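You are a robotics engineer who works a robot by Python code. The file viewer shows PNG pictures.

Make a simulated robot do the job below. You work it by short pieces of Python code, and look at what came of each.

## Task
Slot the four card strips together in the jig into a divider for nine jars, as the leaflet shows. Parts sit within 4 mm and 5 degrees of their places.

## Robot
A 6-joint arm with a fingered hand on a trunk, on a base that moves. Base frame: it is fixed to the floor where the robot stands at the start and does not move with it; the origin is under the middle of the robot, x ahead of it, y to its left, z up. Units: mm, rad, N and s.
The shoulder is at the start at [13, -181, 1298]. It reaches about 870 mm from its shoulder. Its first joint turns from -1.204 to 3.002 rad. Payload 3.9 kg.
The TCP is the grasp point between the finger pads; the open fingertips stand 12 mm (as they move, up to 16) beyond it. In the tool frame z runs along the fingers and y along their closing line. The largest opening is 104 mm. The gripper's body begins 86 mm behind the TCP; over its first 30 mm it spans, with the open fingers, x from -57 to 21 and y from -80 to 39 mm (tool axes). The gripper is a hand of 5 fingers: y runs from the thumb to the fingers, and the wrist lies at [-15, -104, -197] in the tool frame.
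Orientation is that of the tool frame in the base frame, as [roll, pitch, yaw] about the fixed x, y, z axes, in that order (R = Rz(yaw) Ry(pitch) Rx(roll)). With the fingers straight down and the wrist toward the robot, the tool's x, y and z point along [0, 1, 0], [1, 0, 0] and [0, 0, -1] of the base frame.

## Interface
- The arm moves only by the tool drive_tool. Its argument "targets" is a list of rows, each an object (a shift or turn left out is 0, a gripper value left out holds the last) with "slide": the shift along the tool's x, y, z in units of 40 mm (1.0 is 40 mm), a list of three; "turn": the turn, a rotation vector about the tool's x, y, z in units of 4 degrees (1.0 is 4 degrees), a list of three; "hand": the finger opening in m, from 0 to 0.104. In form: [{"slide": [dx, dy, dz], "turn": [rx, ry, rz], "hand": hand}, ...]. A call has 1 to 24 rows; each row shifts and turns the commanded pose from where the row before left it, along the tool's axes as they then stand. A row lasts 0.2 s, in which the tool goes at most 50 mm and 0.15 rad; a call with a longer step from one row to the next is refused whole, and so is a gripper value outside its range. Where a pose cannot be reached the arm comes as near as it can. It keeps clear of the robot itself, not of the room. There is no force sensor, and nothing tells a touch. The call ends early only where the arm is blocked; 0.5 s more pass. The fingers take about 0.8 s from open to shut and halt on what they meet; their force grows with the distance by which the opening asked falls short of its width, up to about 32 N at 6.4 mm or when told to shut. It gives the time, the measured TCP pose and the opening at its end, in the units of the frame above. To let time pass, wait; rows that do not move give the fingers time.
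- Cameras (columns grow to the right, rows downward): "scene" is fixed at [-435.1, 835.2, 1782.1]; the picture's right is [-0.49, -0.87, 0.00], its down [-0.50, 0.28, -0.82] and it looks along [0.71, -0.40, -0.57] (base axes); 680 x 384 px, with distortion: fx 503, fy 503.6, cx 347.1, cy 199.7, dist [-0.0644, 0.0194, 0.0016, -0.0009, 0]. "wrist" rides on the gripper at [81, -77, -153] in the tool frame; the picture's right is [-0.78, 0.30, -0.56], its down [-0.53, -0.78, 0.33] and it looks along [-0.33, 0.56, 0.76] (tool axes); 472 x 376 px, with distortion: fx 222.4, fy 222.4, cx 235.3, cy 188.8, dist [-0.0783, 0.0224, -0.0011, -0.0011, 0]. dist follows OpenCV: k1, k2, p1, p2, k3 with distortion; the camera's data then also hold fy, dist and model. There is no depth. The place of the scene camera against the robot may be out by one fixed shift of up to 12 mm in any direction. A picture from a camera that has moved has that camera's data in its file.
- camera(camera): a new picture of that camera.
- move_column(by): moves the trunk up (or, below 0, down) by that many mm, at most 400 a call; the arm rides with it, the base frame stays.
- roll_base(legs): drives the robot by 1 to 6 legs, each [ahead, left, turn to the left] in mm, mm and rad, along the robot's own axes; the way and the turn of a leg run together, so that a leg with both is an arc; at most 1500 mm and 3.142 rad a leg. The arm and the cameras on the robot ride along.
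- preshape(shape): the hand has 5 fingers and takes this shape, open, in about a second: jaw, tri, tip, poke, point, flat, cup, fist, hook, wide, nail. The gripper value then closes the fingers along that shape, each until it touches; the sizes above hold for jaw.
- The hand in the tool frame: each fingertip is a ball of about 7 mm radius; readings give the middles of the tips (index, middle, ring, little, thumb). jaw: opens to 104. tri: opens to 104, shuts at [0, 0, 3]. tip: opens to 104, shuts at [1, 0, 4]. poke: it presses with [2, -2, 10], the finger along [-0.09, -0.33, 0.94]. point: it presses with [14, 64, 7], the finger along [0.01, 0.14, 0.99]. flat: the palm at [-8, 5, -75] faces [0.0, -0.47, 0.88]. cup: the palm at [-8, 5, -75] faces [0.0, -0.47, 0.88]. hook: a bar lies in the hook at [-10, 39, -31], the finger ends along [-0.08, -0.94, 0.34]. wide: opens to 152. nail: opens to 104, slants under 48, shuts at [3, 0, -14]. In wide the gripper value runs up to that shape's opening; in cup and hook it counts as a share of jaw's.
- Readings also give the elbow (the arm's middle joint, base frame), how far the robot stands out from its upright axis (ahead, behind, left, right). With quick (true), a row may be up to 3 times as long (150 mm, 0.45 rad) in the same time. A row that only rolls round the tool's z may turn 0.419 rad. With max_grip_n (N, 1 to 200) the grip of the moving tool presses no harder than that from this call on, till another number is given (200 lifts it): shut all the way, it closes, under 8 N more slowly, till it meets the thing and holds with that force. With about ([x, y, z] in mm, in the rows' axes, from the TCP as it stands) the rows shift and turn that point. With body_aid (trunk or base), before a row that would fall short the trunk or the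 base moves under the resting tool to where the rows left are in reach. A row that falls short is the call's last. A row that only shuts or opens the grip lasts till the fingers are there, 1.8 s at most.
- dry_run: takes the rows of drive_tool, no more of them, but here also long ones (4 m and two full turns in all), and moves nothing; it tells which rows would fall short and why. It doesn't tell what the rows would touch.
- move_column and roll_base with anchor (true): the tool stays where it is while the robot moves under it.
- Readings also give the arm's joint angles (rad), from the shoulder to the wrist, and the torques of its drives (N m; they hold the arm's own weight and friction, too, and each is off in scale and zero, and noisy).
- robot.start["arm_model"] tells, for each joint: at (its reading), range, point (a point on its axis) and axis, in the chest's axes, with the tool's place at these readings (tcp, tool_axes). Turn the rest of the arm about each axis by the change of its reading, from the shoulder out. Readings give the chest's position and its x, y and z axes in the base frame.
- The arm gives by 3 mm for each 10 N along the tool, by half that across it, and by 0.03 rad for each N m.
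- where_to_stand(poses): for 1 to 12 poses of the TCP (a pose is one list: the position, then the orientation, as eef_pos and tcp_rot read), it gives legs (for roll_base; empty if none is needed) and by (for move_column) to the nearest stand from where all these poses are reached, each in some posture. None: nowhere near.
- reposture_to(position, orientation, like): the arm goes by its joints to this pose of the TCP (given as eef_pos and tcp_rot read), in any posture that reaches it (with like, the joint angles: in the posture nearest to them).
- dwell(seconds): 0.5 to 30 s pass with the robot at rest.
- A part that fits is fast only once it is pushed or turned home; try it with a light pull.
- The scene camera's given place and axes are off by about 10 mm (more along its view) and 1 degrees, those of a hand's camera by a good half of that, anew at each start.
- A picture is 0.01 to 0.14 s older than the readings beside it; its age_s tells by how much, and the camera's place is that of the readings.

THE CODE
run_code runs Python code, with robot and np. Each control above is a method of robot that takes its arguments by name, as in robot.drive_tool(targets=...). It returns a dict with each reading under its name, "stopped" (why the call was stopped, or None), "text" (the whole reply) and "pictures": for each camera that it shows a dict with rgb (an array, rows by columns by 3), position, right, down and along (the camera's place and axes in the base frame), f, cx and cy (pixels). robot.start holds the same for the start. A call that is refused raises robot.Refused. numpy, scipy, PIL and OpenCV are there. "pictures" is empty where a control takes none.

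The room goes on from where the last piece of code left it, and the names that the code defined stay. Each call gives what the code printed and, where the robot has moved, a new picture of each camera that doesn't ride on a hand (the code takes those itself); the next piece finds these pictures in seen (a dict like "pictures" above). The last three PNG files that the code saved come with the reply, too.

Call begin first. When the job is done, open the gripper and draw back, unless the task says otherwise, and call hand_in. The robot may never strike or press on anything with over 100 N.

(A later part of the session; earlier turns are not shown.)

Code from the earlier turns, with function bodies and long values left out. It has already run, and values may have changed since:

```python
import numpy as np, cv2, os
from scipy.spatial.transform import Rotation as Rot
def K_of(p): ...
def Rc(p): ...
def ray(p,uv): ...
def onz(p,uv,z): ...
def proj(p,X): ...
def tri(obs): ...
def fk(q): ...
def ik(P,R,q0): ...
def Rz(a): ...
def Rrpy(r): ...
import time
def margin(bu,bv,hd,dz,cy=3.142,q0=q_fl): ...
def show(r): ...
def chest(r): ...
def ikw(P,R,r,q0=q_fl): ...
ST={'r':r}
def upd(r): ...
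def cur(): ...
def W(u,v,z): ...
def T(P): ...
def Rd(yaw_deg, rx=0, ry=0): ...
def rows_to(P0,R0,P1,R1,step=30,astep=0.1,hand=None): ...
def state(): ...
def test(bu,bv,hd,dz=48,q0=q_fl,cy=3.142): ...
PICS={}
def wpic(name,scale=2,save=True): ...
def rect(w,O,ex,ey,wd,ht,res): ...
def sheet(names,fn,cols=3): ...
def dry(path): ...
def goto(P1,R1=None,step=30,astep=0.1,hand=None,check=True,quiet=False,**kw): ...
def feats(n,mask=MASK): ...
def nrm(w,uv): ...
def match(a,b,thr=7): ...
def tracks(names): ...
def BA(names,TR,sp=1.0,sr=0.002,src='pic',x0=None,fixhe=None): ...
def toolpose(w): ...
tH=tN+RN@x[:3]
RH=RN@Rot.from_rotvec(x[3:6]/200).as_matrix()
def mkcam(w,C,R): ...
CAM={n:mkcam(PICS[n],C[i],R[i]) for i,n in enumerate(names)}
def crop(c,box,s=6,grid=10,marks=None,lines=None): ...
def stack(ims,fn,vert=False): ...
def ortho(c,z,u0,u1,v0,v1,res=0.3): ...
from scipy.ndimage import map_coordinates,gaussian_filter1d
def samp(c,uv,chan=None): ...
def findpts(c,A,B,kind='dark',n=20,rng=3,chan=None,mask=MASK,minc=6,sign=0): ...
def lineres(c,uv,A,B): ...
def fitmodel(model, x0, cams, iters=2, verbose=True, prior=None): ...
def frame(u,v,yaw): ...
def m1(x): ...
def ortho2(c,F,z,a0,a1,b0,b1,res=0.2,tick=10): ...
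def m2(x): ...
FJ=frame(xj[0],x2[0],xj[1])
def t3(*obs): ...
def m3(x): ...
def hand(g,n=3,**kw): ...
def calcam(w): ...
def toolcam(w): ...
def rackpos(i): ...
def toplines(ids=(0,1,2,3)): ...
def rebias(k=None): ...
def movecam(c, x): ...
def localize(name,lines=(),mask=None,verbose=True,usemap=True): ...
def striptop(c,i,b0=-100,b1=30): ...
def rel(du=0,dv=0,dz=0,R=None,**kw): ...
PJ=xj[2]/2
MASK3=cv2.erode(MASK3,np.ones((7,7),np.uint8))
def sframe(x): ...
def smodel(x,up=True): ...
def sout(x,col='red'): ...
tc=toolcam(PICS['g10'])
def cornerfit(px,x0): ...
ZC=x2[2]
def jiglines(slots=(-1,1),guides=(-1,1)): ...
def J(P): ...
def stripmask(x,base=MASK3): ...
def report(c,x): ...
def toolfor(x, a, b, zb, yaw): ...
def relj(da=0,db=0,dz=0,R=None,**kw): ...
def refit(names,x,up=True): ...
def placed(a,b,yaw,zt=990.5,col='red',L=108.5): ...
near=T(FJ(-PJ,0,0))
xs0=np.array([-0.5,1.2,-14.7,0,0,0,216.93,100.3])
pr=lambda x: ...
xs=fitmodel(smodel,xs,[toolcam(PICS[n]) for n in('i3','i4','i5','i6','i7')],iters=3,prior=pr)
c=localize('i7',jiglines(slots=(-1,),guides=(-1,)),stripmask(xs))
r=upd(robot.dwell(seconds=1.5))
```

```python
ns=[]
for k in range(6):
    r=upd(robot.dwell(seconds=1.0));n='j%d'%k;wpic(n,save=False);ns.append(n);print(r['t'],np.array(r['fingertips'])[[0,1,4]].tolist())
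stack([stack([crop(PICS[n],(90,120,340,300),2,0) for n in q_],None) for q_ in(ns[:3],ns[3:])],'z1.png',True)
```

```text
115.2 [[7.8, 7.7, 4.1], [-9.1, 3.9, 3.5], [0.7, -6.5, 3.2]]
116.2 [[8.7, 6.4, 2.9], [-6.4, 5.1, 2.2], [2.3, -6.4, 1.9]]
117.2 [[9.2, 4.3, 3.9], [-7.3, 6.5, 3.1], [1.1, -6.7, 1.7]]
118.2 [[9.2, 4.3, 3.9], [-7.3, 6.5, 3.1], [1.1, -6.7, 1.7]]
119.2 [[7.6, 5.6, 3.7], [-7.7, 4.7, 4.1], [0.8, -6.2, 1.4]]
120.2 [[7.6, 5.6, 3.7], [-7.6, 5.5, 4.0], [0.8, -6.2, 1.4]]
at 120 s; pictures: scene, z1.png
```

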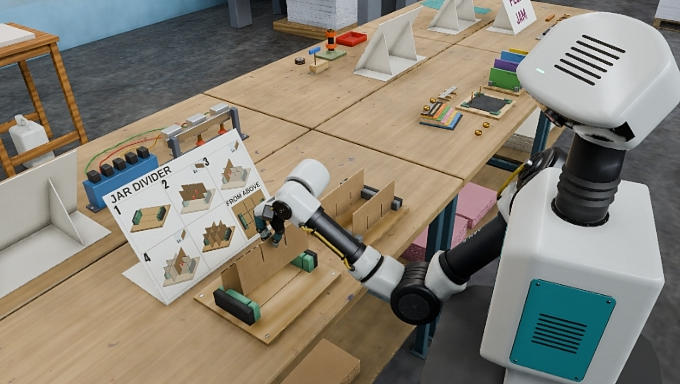

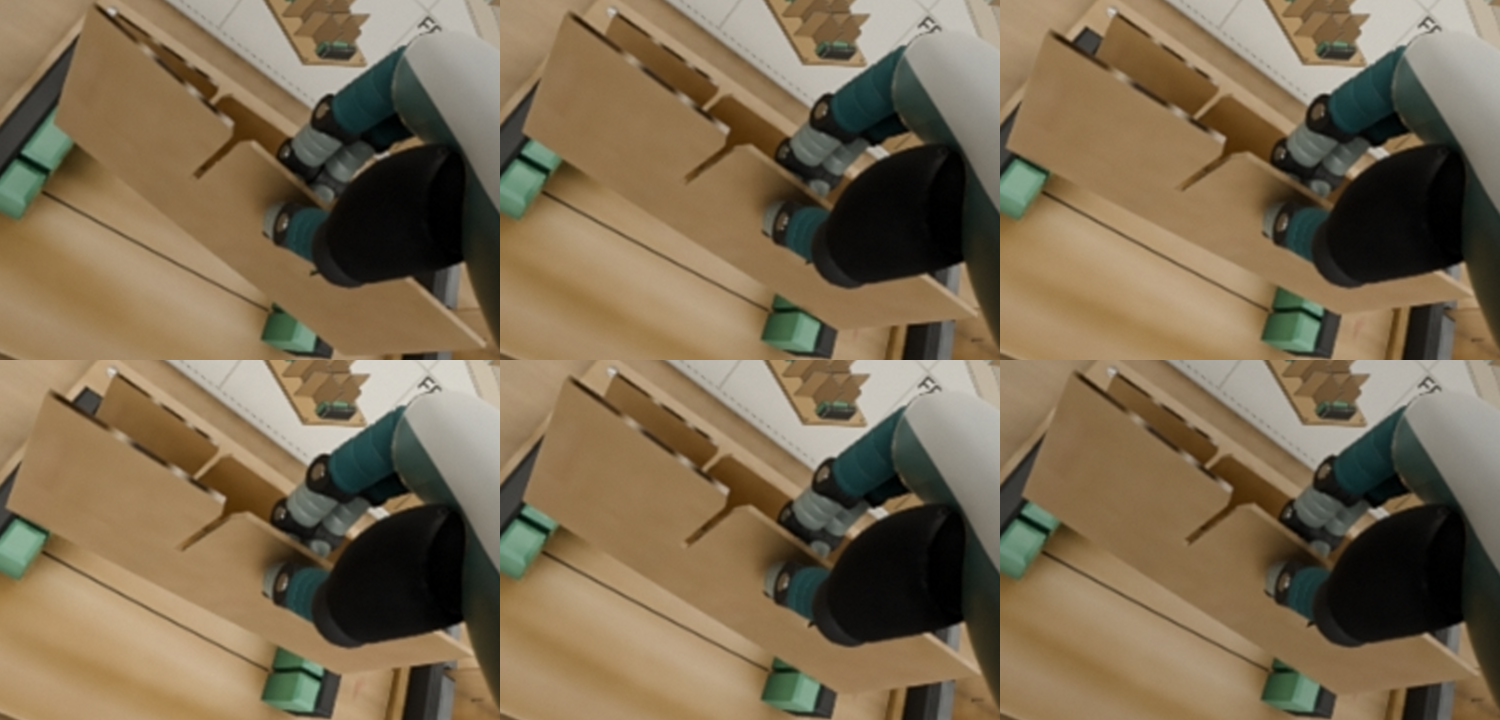

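```python
from scipy.optimize import minimize
def fastproj(X):
    Xc=(X-tH)@RH;x=Xc[...,0]/Xc[...,2];y=Xc[...,1]/Xc[...,2];k1,k2,p1,p2,k3=tc['dist'];r2=x*x+y*y;f=1+k1*r2+k2*r2*r2
    return np.stack([(x*f+2*p1*x*y+p2*(r2+2*x*x))*tc['f']+tc['cx'],(y*f+p1*(r2+2*y*y)+2*p2*x*y)*tc['fy']+tc['cy']],-1)
def search(name,x,up=True,span=(5,4,10),mask=None):
    if mask is None: mask=MASK3
    g=PICS[name]['rgb'].astype('f4')@np.array([.2,.4,.4],'f4');g=cv2.GaussianBlur(g,(0,0),1.0)
    gx=cv2.Sobel(g,cv2.CV_32F,1,0)/8*(mask>0);gy=cv2.Sobel(g,cv2.CV_32F,0,1)/8*(mask>0)
    L,H=x[6]/2,x[7];segs=[((-L,-1.5,H),(L,-1.5,H),50),((L,-1.5,0),(L,-1.5,H),20),((-L,-1.5,0),(-L,-1.5,H),20),((L,-1.2,0),(L-60,-1.2,0),25),((L,1.2,0),(L-60,1.2,0),25)]
    P1=np.vstack([np.linspace(a,b,n) for a,b,n in segs]);D=np.vstack([np.tile((np.array(b)-a)/np.linalg.norm(np.array(b)-a),(n,1)) for a,b,n in segs])
    piv=sframe(x)(0,0,19);pl=np.array([0,0,19.])
    def score(ps):
        R=Rot.from_rotvec(np.radians(ps[:,3:6])).as_matrix();o=piv+ps[:,:3]
        X=np.einsum('kij,nj->kni',R,P1-pl)+o[:,None];X2=X+np.einsum('kij,nj->kni',R,D)
        q=fastproj(X);t=fastproj(X2)-q;t/=np.linalg.norm(t,axis=-1,keepdims=True)
        a=map_coordinates(gx,[q[...,1],q[...,0]],order=1);b=map_coordinates(gy,[q[...,1],q[...,0]],order=1)
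        return np.sqrt(np.minimum(np.abs(-t[...,1]*a+t[...,0]*b),8)).mean(1)-0.002*(ps[:,:3]**2).sum(1)
    G=np.array([[dx,dy,0,x[3]+a,x[4]+b,x[5]+c] for dx in(-2,0,2) for dy in(-1.5,0,1.5) for a in np.arange(-span[0],span[0]+.1,1) for b in np.arange(-span[1],span[1]+.1,1) for c in np.arange(-span[2],span[2]+.1,0.8)])
    s=np.concatenate([score(G[i:i+4000]) for i in range(0,len(G),4000)]);rng_=np.random.default_rng(0);pop=G[np.argsort(-s)[:30]]
    for sg in(0.6,0.4,0.3,0.2,0.1):
        cand=np.vstack([pop,np.repeat(pop,40,0)+rng_.normal(size=(1200,6))*sg]);s=score(cand);pop=cand[np.argsort(-s)[:30]]
    b=pop[0];R=Rot.from_rotvec(np.radians(b[3:6])).as_matrix()
    return np.r_[piv+b[:3]-R@pl,b[3:6],x[6:]],s.max()
def pose(name,x,up=True,span=(5,4,10),verbose=True):
    x1,sc=search(name,x,up,span)
    p0=x1.copy()
    def pr(y):
        pv=sframe(y)(0,0,19)
        return np.r_[(y-p0)[3:]/np.array([3,3,3,0.02,0.02]),(pv[1]-0.5)/0.8,(pv[2]-3.5)/2.0]
    x2_=fitmodel(lambda y:smodel(y,up),x1,[toolcam(PICS[name])],iters=2,prior=pr,verbose=False)
    if verbose: print(name,x2_[:6].round(2),'pinch',sframe(x2_)(0,0,19).round(1),'score %.2f'%sc,'n',sum(len(d[2]) for d in ST['D']))
    return x2_
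xb=np.array([-1,2,-15.6,5,1,0,216.93,100.3])
t0=time.time()
for n in('i3','i4','i7','j1','j3','j4','j5'): xs=pose(n,xb)
print(time.time()-t0)
for k in range(6,11):
    r=upd(robot.dwell(seconds=1.0));n='j%d'%k;wpic(n,save=False);xs=pose(n,xb)
crop(toolcam(PICS[n]),(70,100,350,330),5,lines=sout(xs)).save('z2.png')
```

```text
i3 [ -0.88   2.22 -15.29   5.33   1.21   0.02] pinch [-0.5  0.5  3.6] score 2.40 n 121
i4 [ -0.61   2.64 -14.81   5.82   1.17  -0.81] pinch [-0.2  0.7  4.1] score 2.50 n 118
i7 [ -3.01   1.5  -14.98   4.73   0.2   -5.11] pinch [-3.  -0.1  4. ] score 2.43 n 121
j1 [  0.93   1.25 -15.56   3.51   1.26   2.97] pinch [1.4 0.1 3.4] score 2.53 n 128
j3 [  0.74   0.71 -15.46   3.45   2.22  -2.72] pinch [ 1.4 -0.4  3.5] score 2.51 n 121
j4 [  0.65   1.9  -15.     5.27   0.08   2.91] pinch [0.7 0.2 3.9] score 2.51 n 127
j5 [ -0.05   2.28 -15.39   5.42   1.22   3.35] pinch [0.4 0.5 3.5] score 2.49 n 128
15.71401071548462
j6 [ -0.77   2.53 -15.42   5.69   0.26   3.27] pinch [-0.6  0.7  3.5] score 2.51 n 125
j7 [ -0.77   2.54 -15.41   5.69   0.26   3.24] pinch [-0.6  0.7  3.5] score 2.50 n 125
j8 [ -1.02   2.35 -15.44   5.63   0.35   2.45] pinch [-0.9  0.5  3.5] score 2.51 n 127
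j9 [ -1.15   2.36 -15.37   6.06   0.72   0.25] pinch [-0.9  0.4  3.5] score 2.54 n 122
j10 [ -3.03   3.02 -15.21   8.36  -0.94   1.17] pinch [-3.3  0.3  3.6] score 2.46 n 119
at 125 s; pictures: scene, z2.png
```

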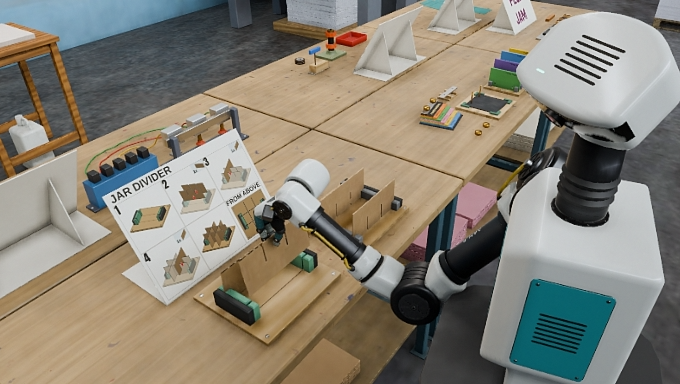

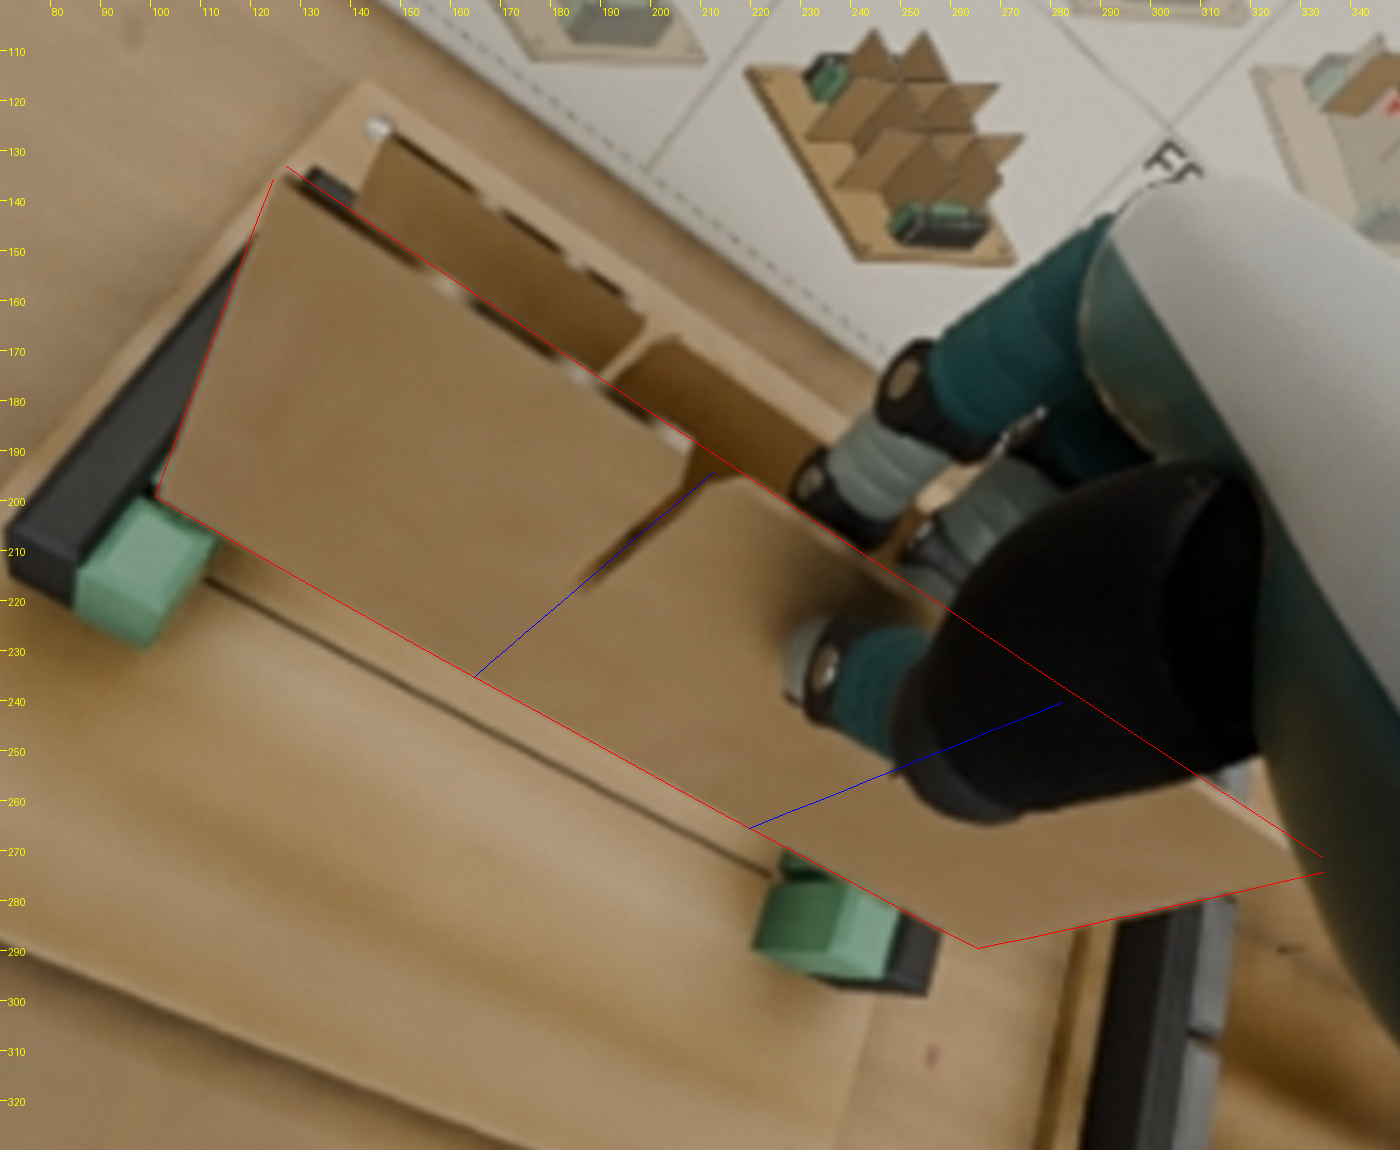

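```python
r=hand(0,4,max_grip_n=8)
ns=[]
for k in range(6):
    r=upd(robot.dwell(seconds=1.0));n='k%d'%k;wpic(n,save=False);ns.append(n);print(r['t'],np.array(r['fingertips'])[[0,1,4]].tolist(),r['finger_gap'])
for n in ns: xs=pose(n,xb)
crop(toolcam(PICS[n]),(70,100,350,330),5,lines=sout(xs)).save('z2.png')
```

```text
gap 0.4 [[9.2, 6.2, 4.0], [-9.4, 6.7, 3.9], [-25.5, -3.8, -65.0], [-36.3, -5.1, -70.0], [-2.3, -6.9, 1.8]] None
127.3 [[9.3, 7.7, 3.7], [-9.4, 6.7, 3.9], [-1.4, -7.0, 3.2]] 0.1
128.3 [[9.3, 7.7, 3.7], [-9.2, 6.5, 3.5], [-1.3, -6.8, 3.3]] 0.1
129.3 [[8.8, 5.8, 4.2], [-9.2, 6.5, 3.5], [-1.2, -6.9, 1.7]] 0.5
130.3 [[8.8, 5.8, 4.2], [-9.2, 6.5, 3.5], [-1.2, -6.9, 1.7]] 0.5
131.3 [[8.8, 5.8, 4.2], [-9.2, 6.5, 3.5], [-1.2, -6.9, 1.7]] 0.5
132.3 [[9.3, 6.6, 4.1], [-9.2, 5.8, 2.9], [0.3, -6.8, 3.2]] 0.7
k0 [ -2.29   2.33 -14.9    6.5    1.83  -0.52] pinch [-1.7  0.2  4. ] score 2.50 n 122
k1 [ -2.03   2.12 -14.77   5.87   1.57   0.82] pinch [-1.5  0.2  4.1] score 2.51 n 126
k2 [ -2.04   1.92 -15.09   6.07   2.09   0.7 ] pinch [-1.3 -0.1  3.8] score 2.51 n 128
k3 [ -1.99   1.95 -15.07   6.09   2.05   0.73] pinch [-1.3 -0.1  3.8] score 2.51 n 128
k4 [ -1.99   1.98 -15.01   6.1    2.06   0.73] pinch [-1.3 -0.   3.9] score 2.50 n 126
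k5 [ -0.64   1.01 -15.26   3.4   -0.5    3.48] pinch [-0.8 -0.1  3.7] score 2.50 n 126
at 132 s; pictures: scene, z2.png
```

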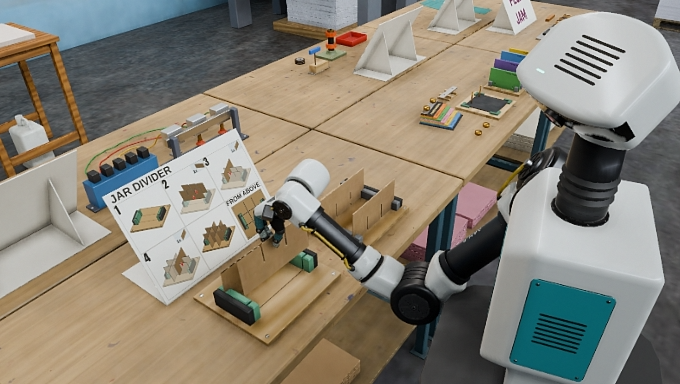

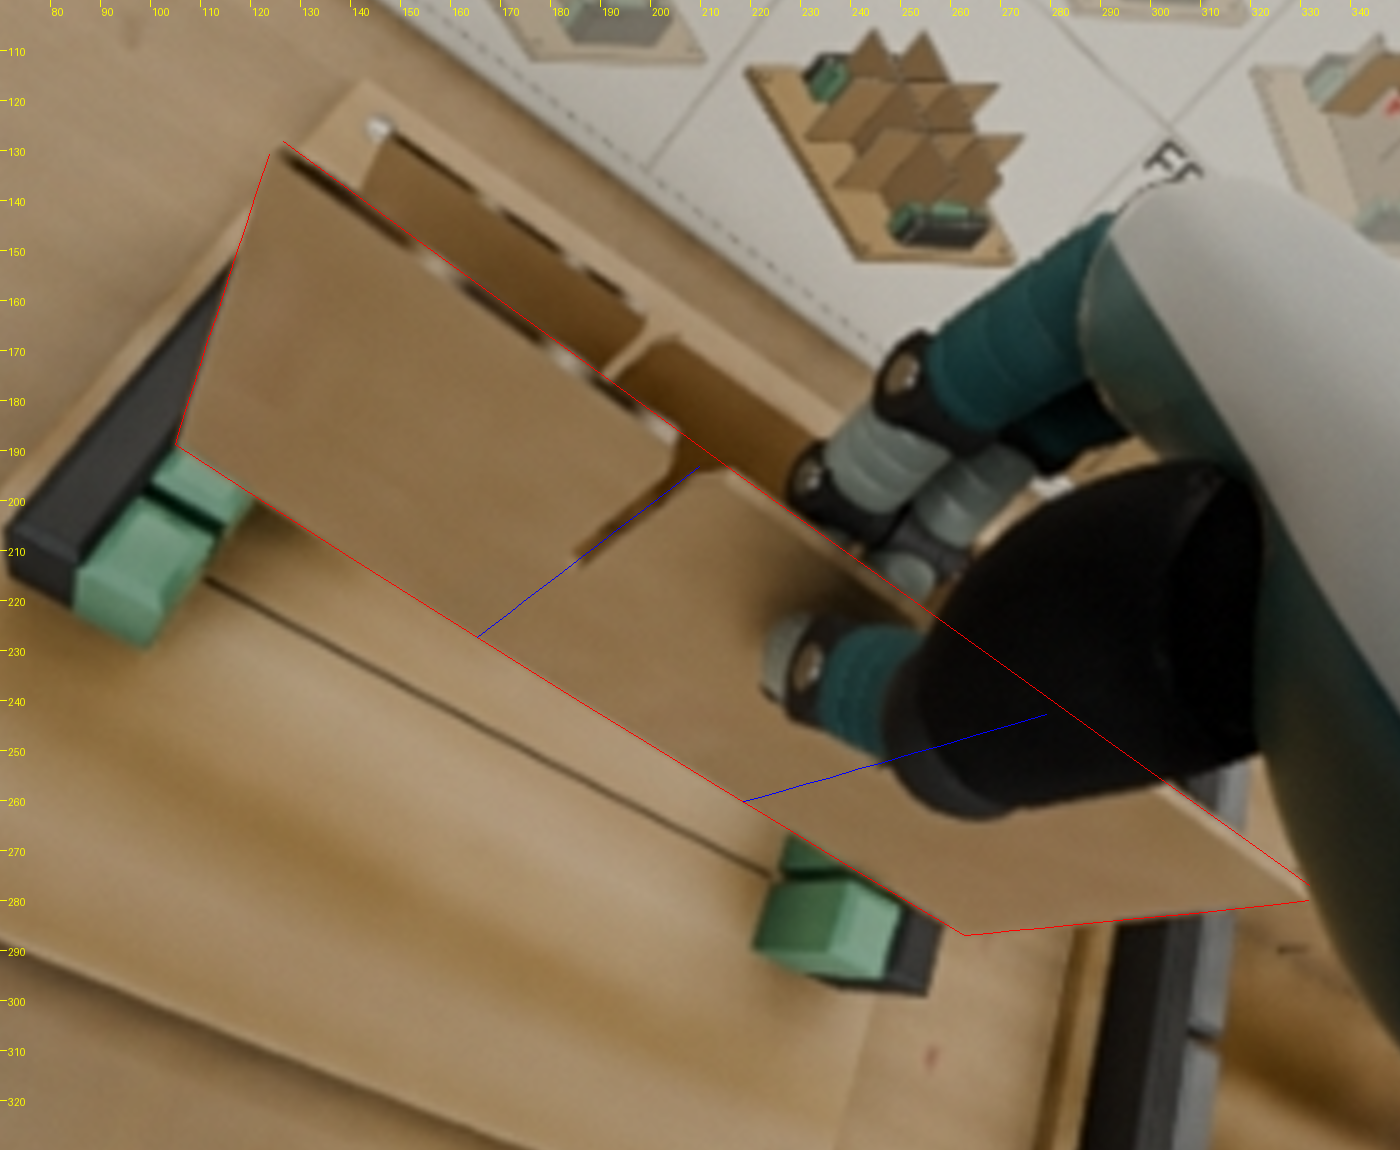

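```python
r=hand(0,4,max_grip_n=4.5)
ns=[]
for k in range(8):
    r=upd(robot.dwell(seconds=1.0));n='l%d'%k;wpic(n,save=False);ns.append(n);print(r['t'],np.array(r['fingertips'])[[0,1,4]].tolist(),r['finger_gap'])
for n in ns: xs=pose(n,xb,span=(4,3,6))
crop(toolcam(PICS[n]),(70,100,350,330),5,lines=sout(xs)).save('z2.png')
```

```text
gap 0.9 [[9.3, 6.6, 4.1], [-8.8, 5.7, 3.8], [-25.5, -3.8, -65.0], [-36.6, -5.4, -69.2], [-0.5, -8.2, 3.2]] None
134.2 [[9.3, 6.6, 4.1], [-8.8, 5.7, 3.8], [-0.5, -8.2, 3.2]] 0.0
135.2 [[9.3, 6.6, 4.1], [-8.6, 6.6, 3.9], [-0.5, -8.2, 3.2]] 0.0
136.2 [[9.3, 6.6, 4.1], [-8.6, 6.6, 3.9], [-0.5, -8.2, 3.2]] 0.0
137.2 [[9.3, 6.6, 4.1], [-8.6, 6.6, 3.9], [-0.5, -8.2, 3.2]] 0.0
138.2 [[9.3, 6.6, 4.1], [-8.6, 6.6, 3.9], [-0.5, -8.2, 3.2]] 0.0
139.2 [[9.3, 6.6, 4.1], [-8.6, 6.6, 3.9], [-1.3, -7.6, 3.6]] 0.0
140.2 [[9.3, 6.6, 4.1], [-8.6, 6.6, 3.9], [-1.3, -7.6, 3.6]] 0.0
141.2 [[9.3, 6.6, 4.1], [-8.6, 6.6, 3.9], [-1.3, -7.6, 3.6]] 0.0
l0 [ -1.06   0.12 -14.6    0.77   0.2    3.5 ] pinch [-1.  -0.1  4.4] score 2.52 n 127
l1 [ -1.13   0.74 -14.54   1.54   0.65   2.19] pinch [-0.9  0.2  4.4] score 2.48 n 126
l2 [ -1.15   0.76 -14.5    1.56   0.65   2.19] pinch [-0.9  0.2  4.5] score 2.50 n 126
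l3 [ -1.12   0.77 -14.48   1.56   0.64   2.19] pinch [-0.9  0.3  4.5] score 2.44 n 126
l4 [ -1.13   0.75 -14.52   1.57   0.64   2.19] pinch [-0.9  0.2  4.5] score 2.47 n 127
l5 [ -1.36   0.83 -14.79   2.     1.04   0.49] pinch [-1.   0.2  4.2] score 2.47 n 122
l6 [ -1.34   0.85 -14.76   2.     1.04   0.49] pinch [-1.   0.2  4.2] score 2.48 n 123
l7 [ -1.34   0.86 -14.76   2.01   1.04   0.49] pinch [-1.   0.2  4.2] score 2.47 n 122
at 141 s; pictures: scene, z2.png
```

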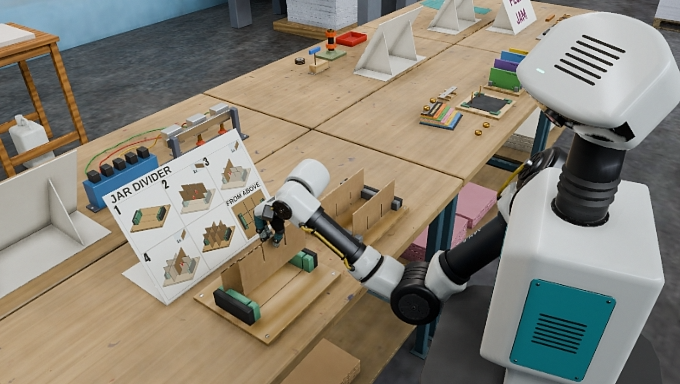

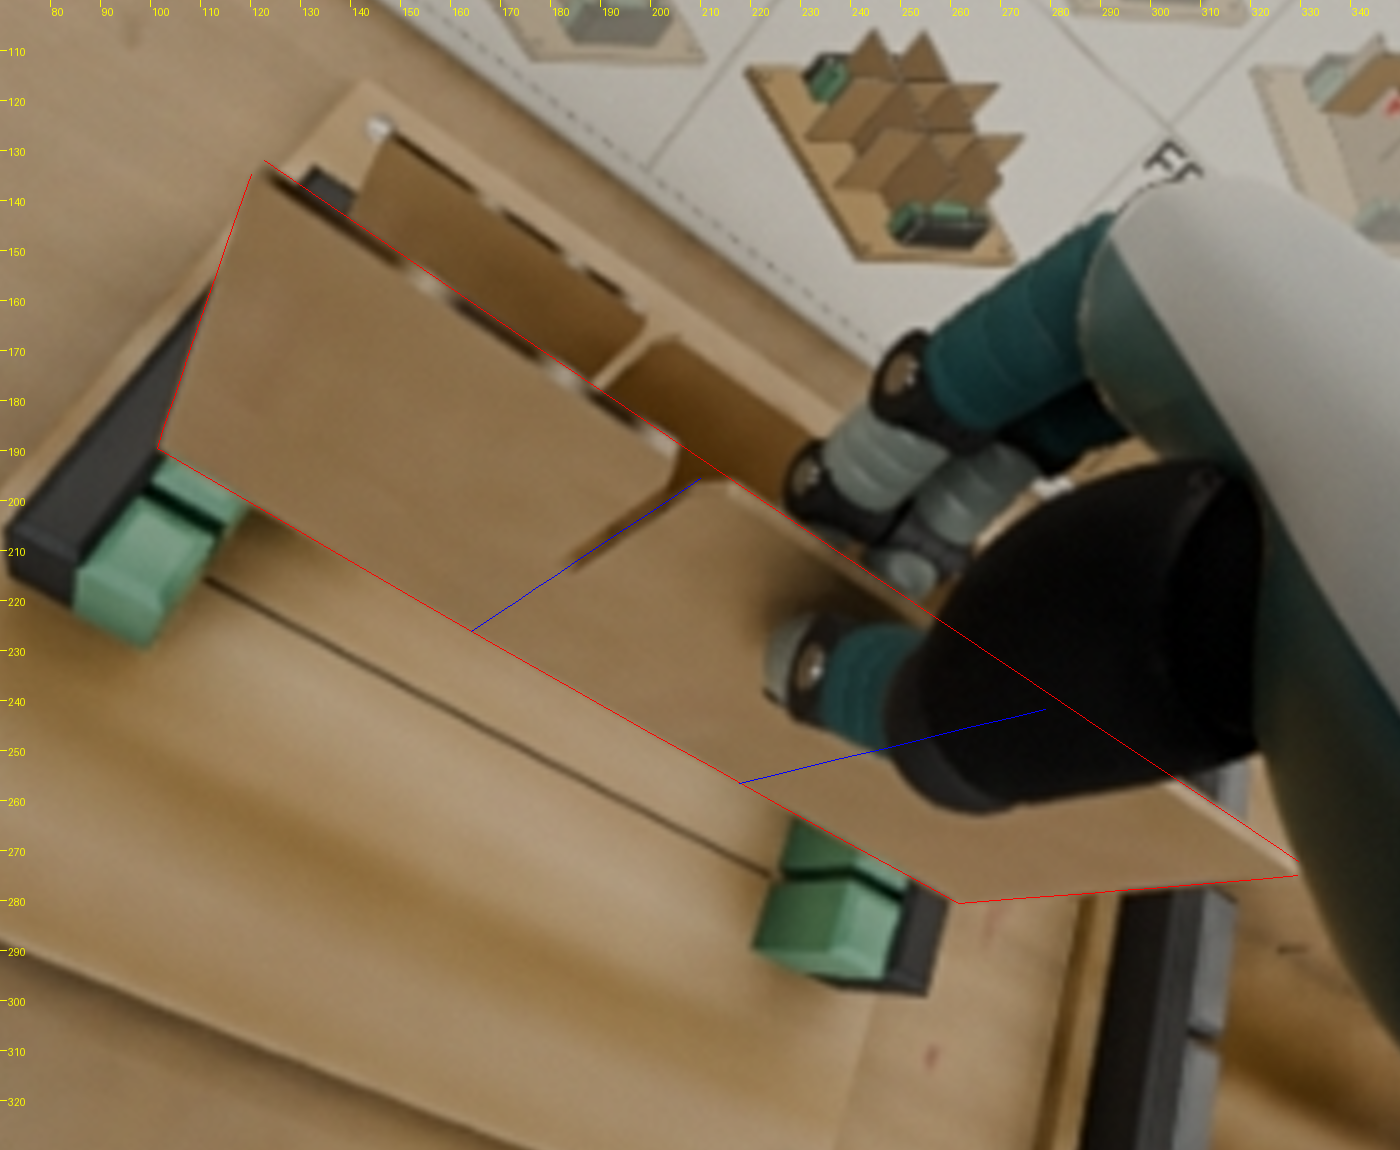

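```python
CNT=[0]
def measure(x,up=True,lines=None,span=(2,2,4),mask=None):
    CNT[0]+=1;n='m%d'%CNT[0];wpic(n,save=False);x=pose(n,x,up,span)
    c=localize(n,lines if lines is not None else jiglines(slots=(-1,),guides=(-1,)),stripmask(x) if mask is None else mask(x));o=report(c,x);return n,x,c,o
def correct(c,x,a,b,zb,yaw,step=5):
    P,R=toolfor(x,a,b,zb,yaw);Pc,Rc_=ST['cmd']
    dR=R@c['TR'].T;return goto(Pc+(P-c['TP']),dR@Rc_,step=step)
n,xs,c,o=measure(xs)
correct(c,xs,-PJ,0,ZC+8,0,step=10)
n,xs,c,o=measure(xs)
crop(CAM[n],(70,100,350,330),5).save('z2.png')
```

```text
m1 [ -1.3    0.88 -14.7    2.02   1.02   0.51] pinch [-1.   0.2  4.3] score 2.43 n 122
m1 map pts 169 line pts 37 corr [ 1.32  0.46 -0.06 -0.04 -0.03 -0.  ] TCP [ 628.47  299.04 1046.06] rot err [-0.26 -0.02  0.15] res 0.19759529960076913
{'BL': [-35.6, 108.4, 962.0], 'BR': [-37.1, -108.5, 959.1], 'TL': [-32.1, 107.0, 1062.2], 'TR': [-33.6, -109.9, 1059.3]} bottom mid [-36.33  -0.09 960.54]
uvz [ 626.2  300.5 1028.5] yaw -1.33 tilt(u,v) [ 2.07 -0.97] gap 0.0 q [ 0.49 -0.17  1.66 -0.33 -1.48  0.17] stop None err [ 0.6 -0.1  1.3] [-0.15 -0.11 -0.29]
m2 [ -1.02   1.3  -14.9    2.79   0.96   0.49] pinch [-0.7  0.4  4.1] score 2.55 n 119
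m2 map pts 178 line pts 25 corr [ 0.23 -0.01 -0.14 -0.02 -0.05  0.05] TCP [ 626.43  299.71 1028.48] rot err [-0.2  -0.13 -0.25] res 0.20544272699544375
{'BL': [-35.5, 108.1, 943.1], 'BR': [-36.9, -108.8, 943.1], 'TL': [-34.3, 108.1, 1043.4], 'TR': [-35.8, -108.8, 1043.4]} bottom mid [-36.19  -0.33 943.14]
at 143 s; pictures: scene, z2.png
```

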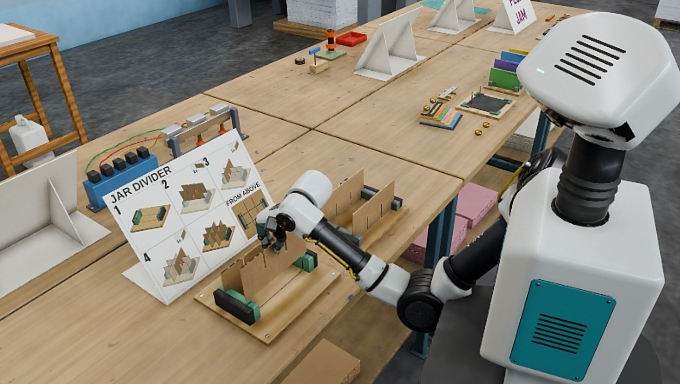

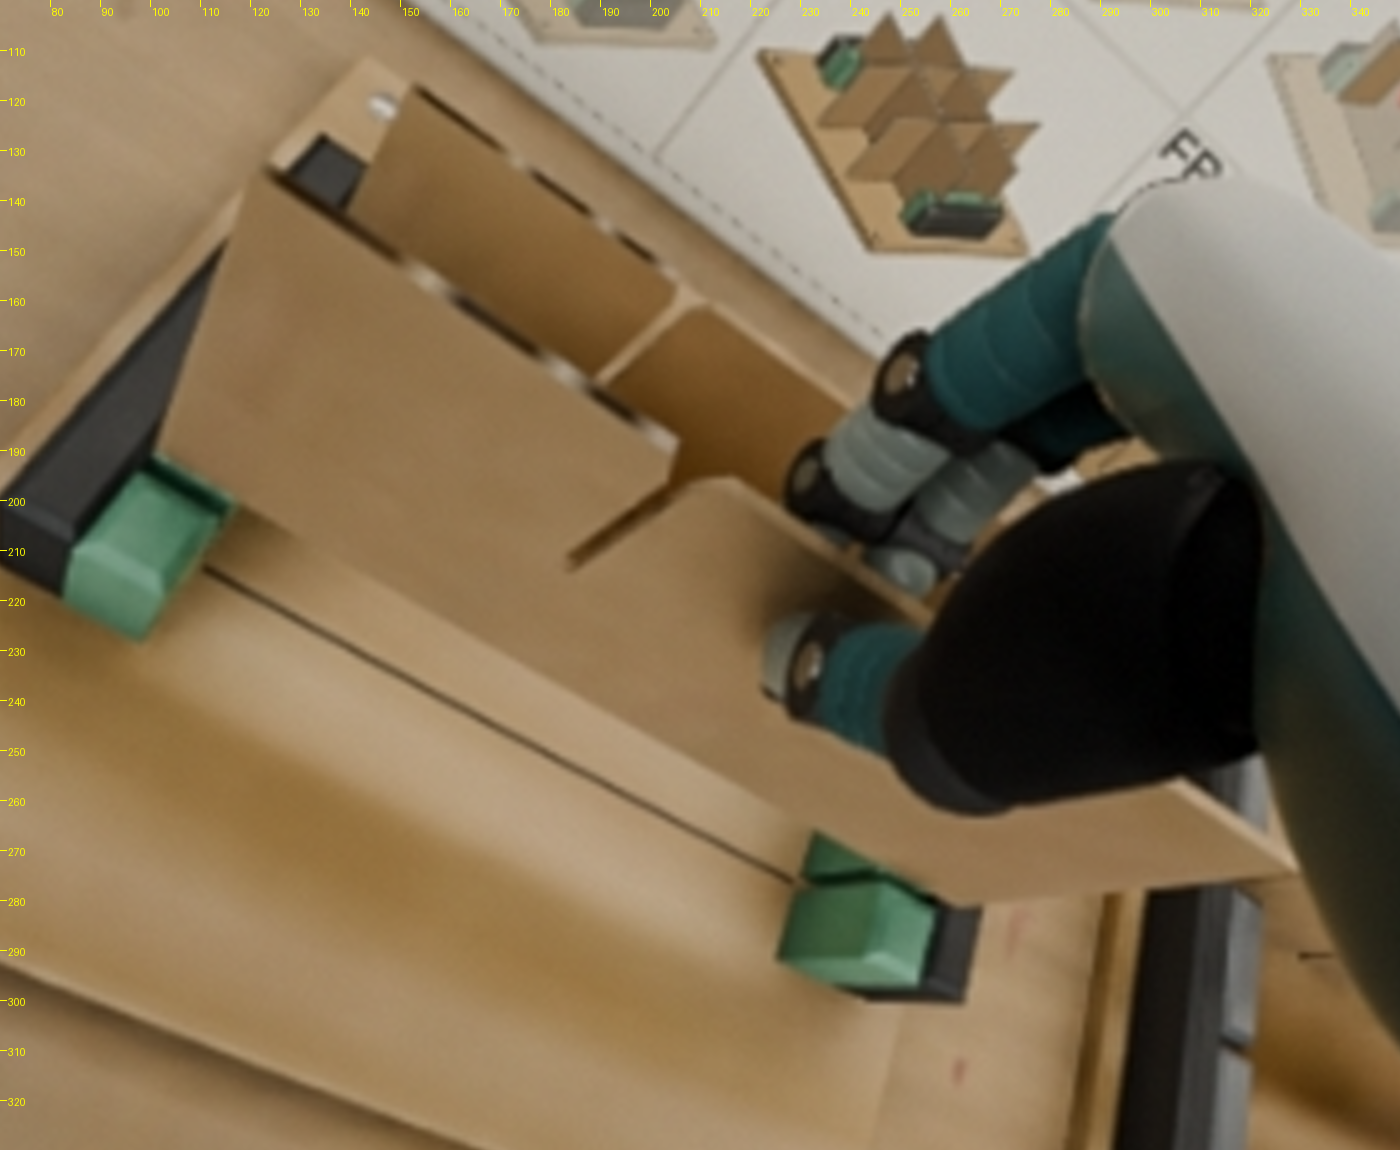

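```python
n,xs,c,o=measure(xs)
ea=[o['BL'][0]+PJ,o['BR'][0]+PJ];eb=(o['BL'][1]+o['BR'][1])/2
if max(np.abs(ea))<1.5 and abs(eb)<1.2:
    correct(c,xs,-PJ,0,ZC-9,0,step=4)
    n,xs,c,o=measure(xs)
crop(CAM[n],(70,100,350,330),5).save('z2.png')
```

```text
m3 [ -0.91   1.35 -14.87   2.82   0.88   0.52] pinch [-0.6  0.4  4.1] score 2.52 n 121
m3 map pts 166 line pts 25 corr [ 0.29 -0.02  0.03 -0.02 -0.02  0.04] TCP [ 626.49  299.71 1028.64] rot err [-0.2  -0.1  -0.26] res 0.202493730560863
{'BL': [-35.4, 108.1, 943.1], 'BR': [-37.0, -108.8, 943.4], 'TL': [-34.1, 108.2, 1043.4], 'TR': [-35.7, -108.7, 1043.7]} bottom mid [-36.19  -0.37 943.27]
uvz [ 624.4  297.5 1011.9] yaw -0.75 tilt(u,v) [ 2.83 -0.78] gap 0.3 q [ 0.46 -0.16  1.66 -0.32 -1.43  0.17] stop None err [ 0.2 -3.4  2.3] [-0.05 -0.13 -0.13]
m4 [ -2.91   1.09 -15.39   2.16   3.79   0.38] pinch [-1.7  0.4  3.6] score 2.58 n 128
m4 map pts 177 line pts 25 corr [ 0.06 -0.04 -0.19  0.05  0.08 -0.1 ] TCP [ 624.66  297.72 1012.2 ] rot err [ 0.03  0.06 -0.23] res 0.17926544613450848
{'BL': [-36.8, 109.4, 933.4], 'BR': [-35.8, -107.2, 921.6], 'TL': [-37.6, 104.0, 1033.6], 'TR': [-36.6, -112.6, 1021.7]} bottom mid [-36.29   1.13 927.51]
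at 144 s; pictures: scene, z2.png
```

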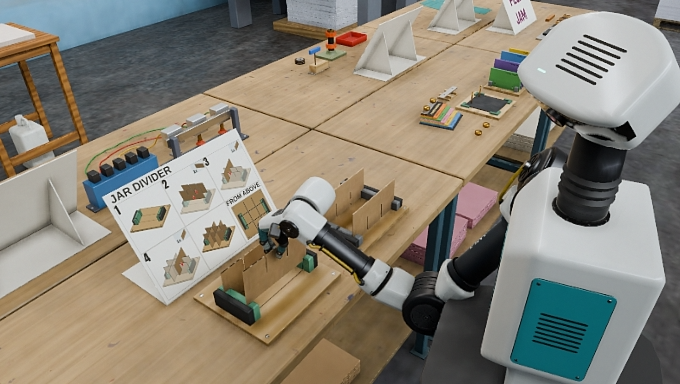

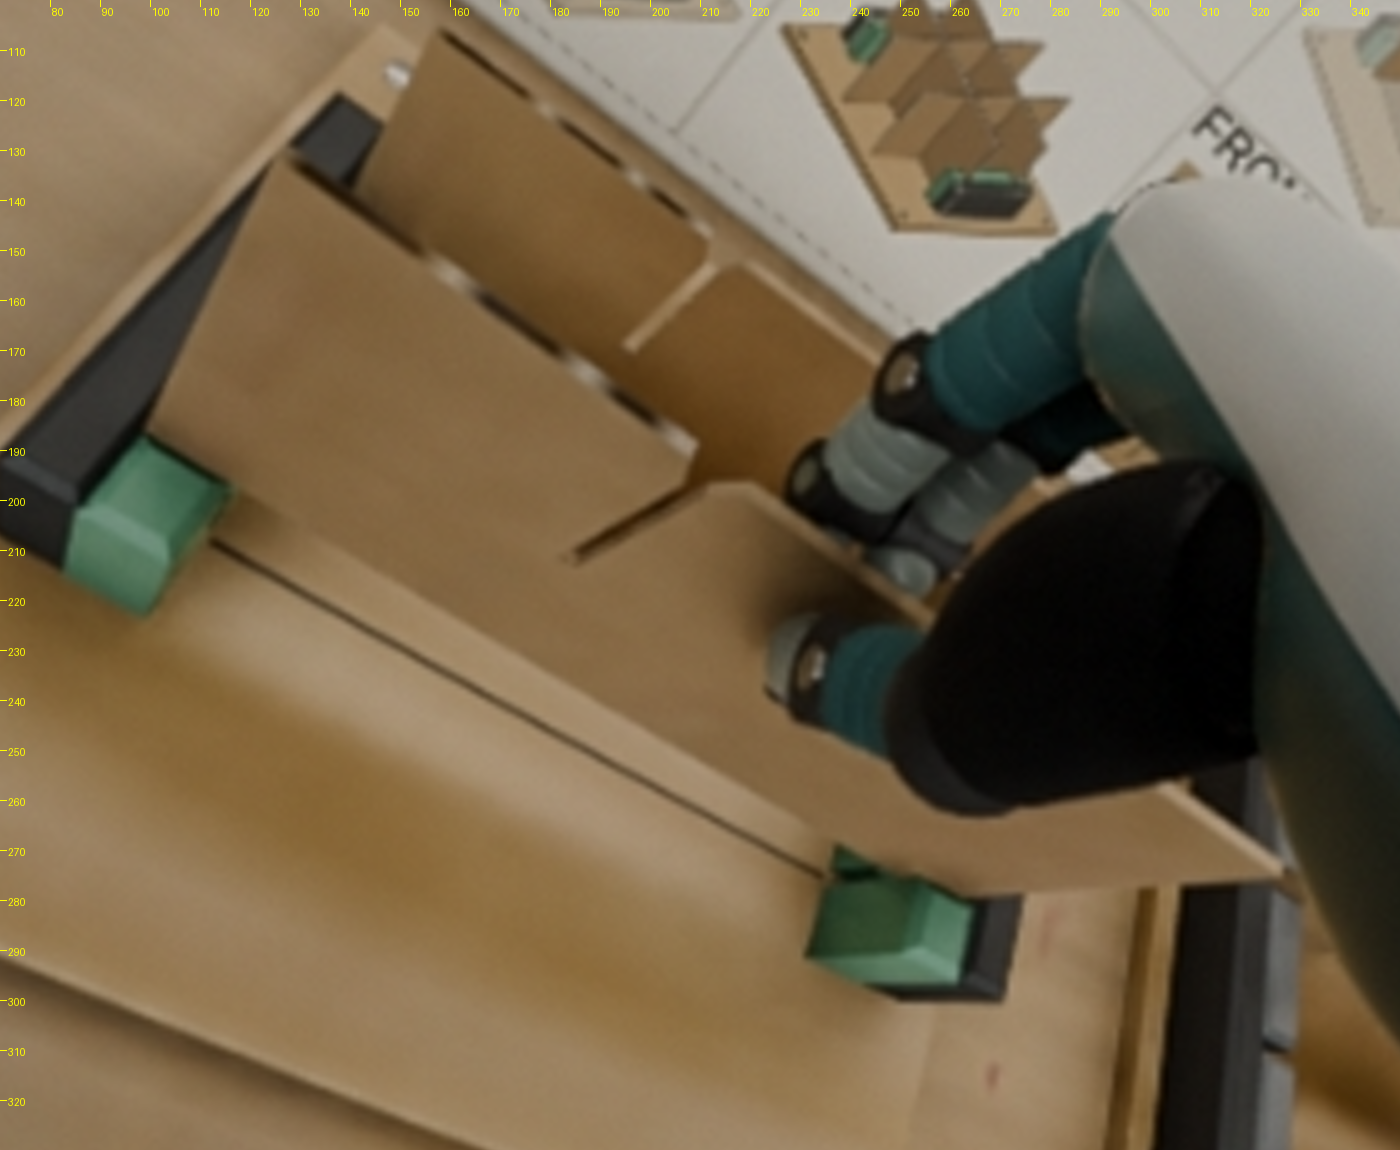

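```python
relj(0,0,20,step=4)
n,xs,c,o=measure(xs,span=(3,3,5))
print(ST['r']['text'])
crop(CAM[n],(70,100,350,330),5).save('z2.png')
```

```text
uvz [ 624.3  300.  1030.3] yaw -0.69 tilt(u,v) [ 2.71 -0.89] gap 0.2 q [ 0.48 -0.17  1.68 -0.33 -1.48  0.16] stop None err [ 0.1 -0.9  0.7] [-0.16 -0.01 -0.07]
m5 [ -1.72   1.15 -15.18   2.66   1.85   0.25] pinch [-1.1  0.3  3.8] score 2.53 n 124
m5 map pts 180 line pts 25 corr [ 1.16  0.32 -0.07  0.01  0.02 -0.04] TCP [ 625.19  300.39 1030.36] rot err [-0.18 -0.01 -0.13] res 0.19043648592896353
{'BL': [-37.3, 109.7, 947.2], 'BR': [-35.7, -107.1, 943.5], 'TL': [-37.4, 108.0, 1047.5], 'TR': [-35.8, -108.9, 1043.8]} bottom mid [-36.51   1.3  945.32]
t: 145.6
eef_pos: [430.0, 543.0, 1030.3]
tcp_rot: [3.094, 0.015, 2.011]
finger_gap: 0.2
shape: tri
fingertips: [[9.3, 6.6, 4.1], [-8.6, 6.6, 3.9], [-25.9, -4.9, -63.1], [-36.6, -7.0, -68.7], [0.0, -7.5, 3.3]]
joint angles: [0.485, -0.173, 0.0, 1.677, -0.326, -1.48, 0.161]
joint torques: [18.68, -0.82, 0.27, 7.05, -0.92, 0.88, 0.03]
elbow: [86.4, 373.6, 1072.8]
joints allow a turn about the tool's z of: [0.175, -1.92]
trunk travel left (down, up): [-450.0, 7.0]
robot x, y, heading: [-137.3, 352.2, 0.663]
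stands out: [610.0, 293.0, 284.0, 289.0]
chest position: [-160.2, 333.6, 1347.4]
chest axes: [[0.7871, 0.6168, -0.0016], [-0.6168, 0.7871, 0.0016], [0.0022, -0.0003, 1.0]]
at 146 s; pictures: scene, z2.png
```

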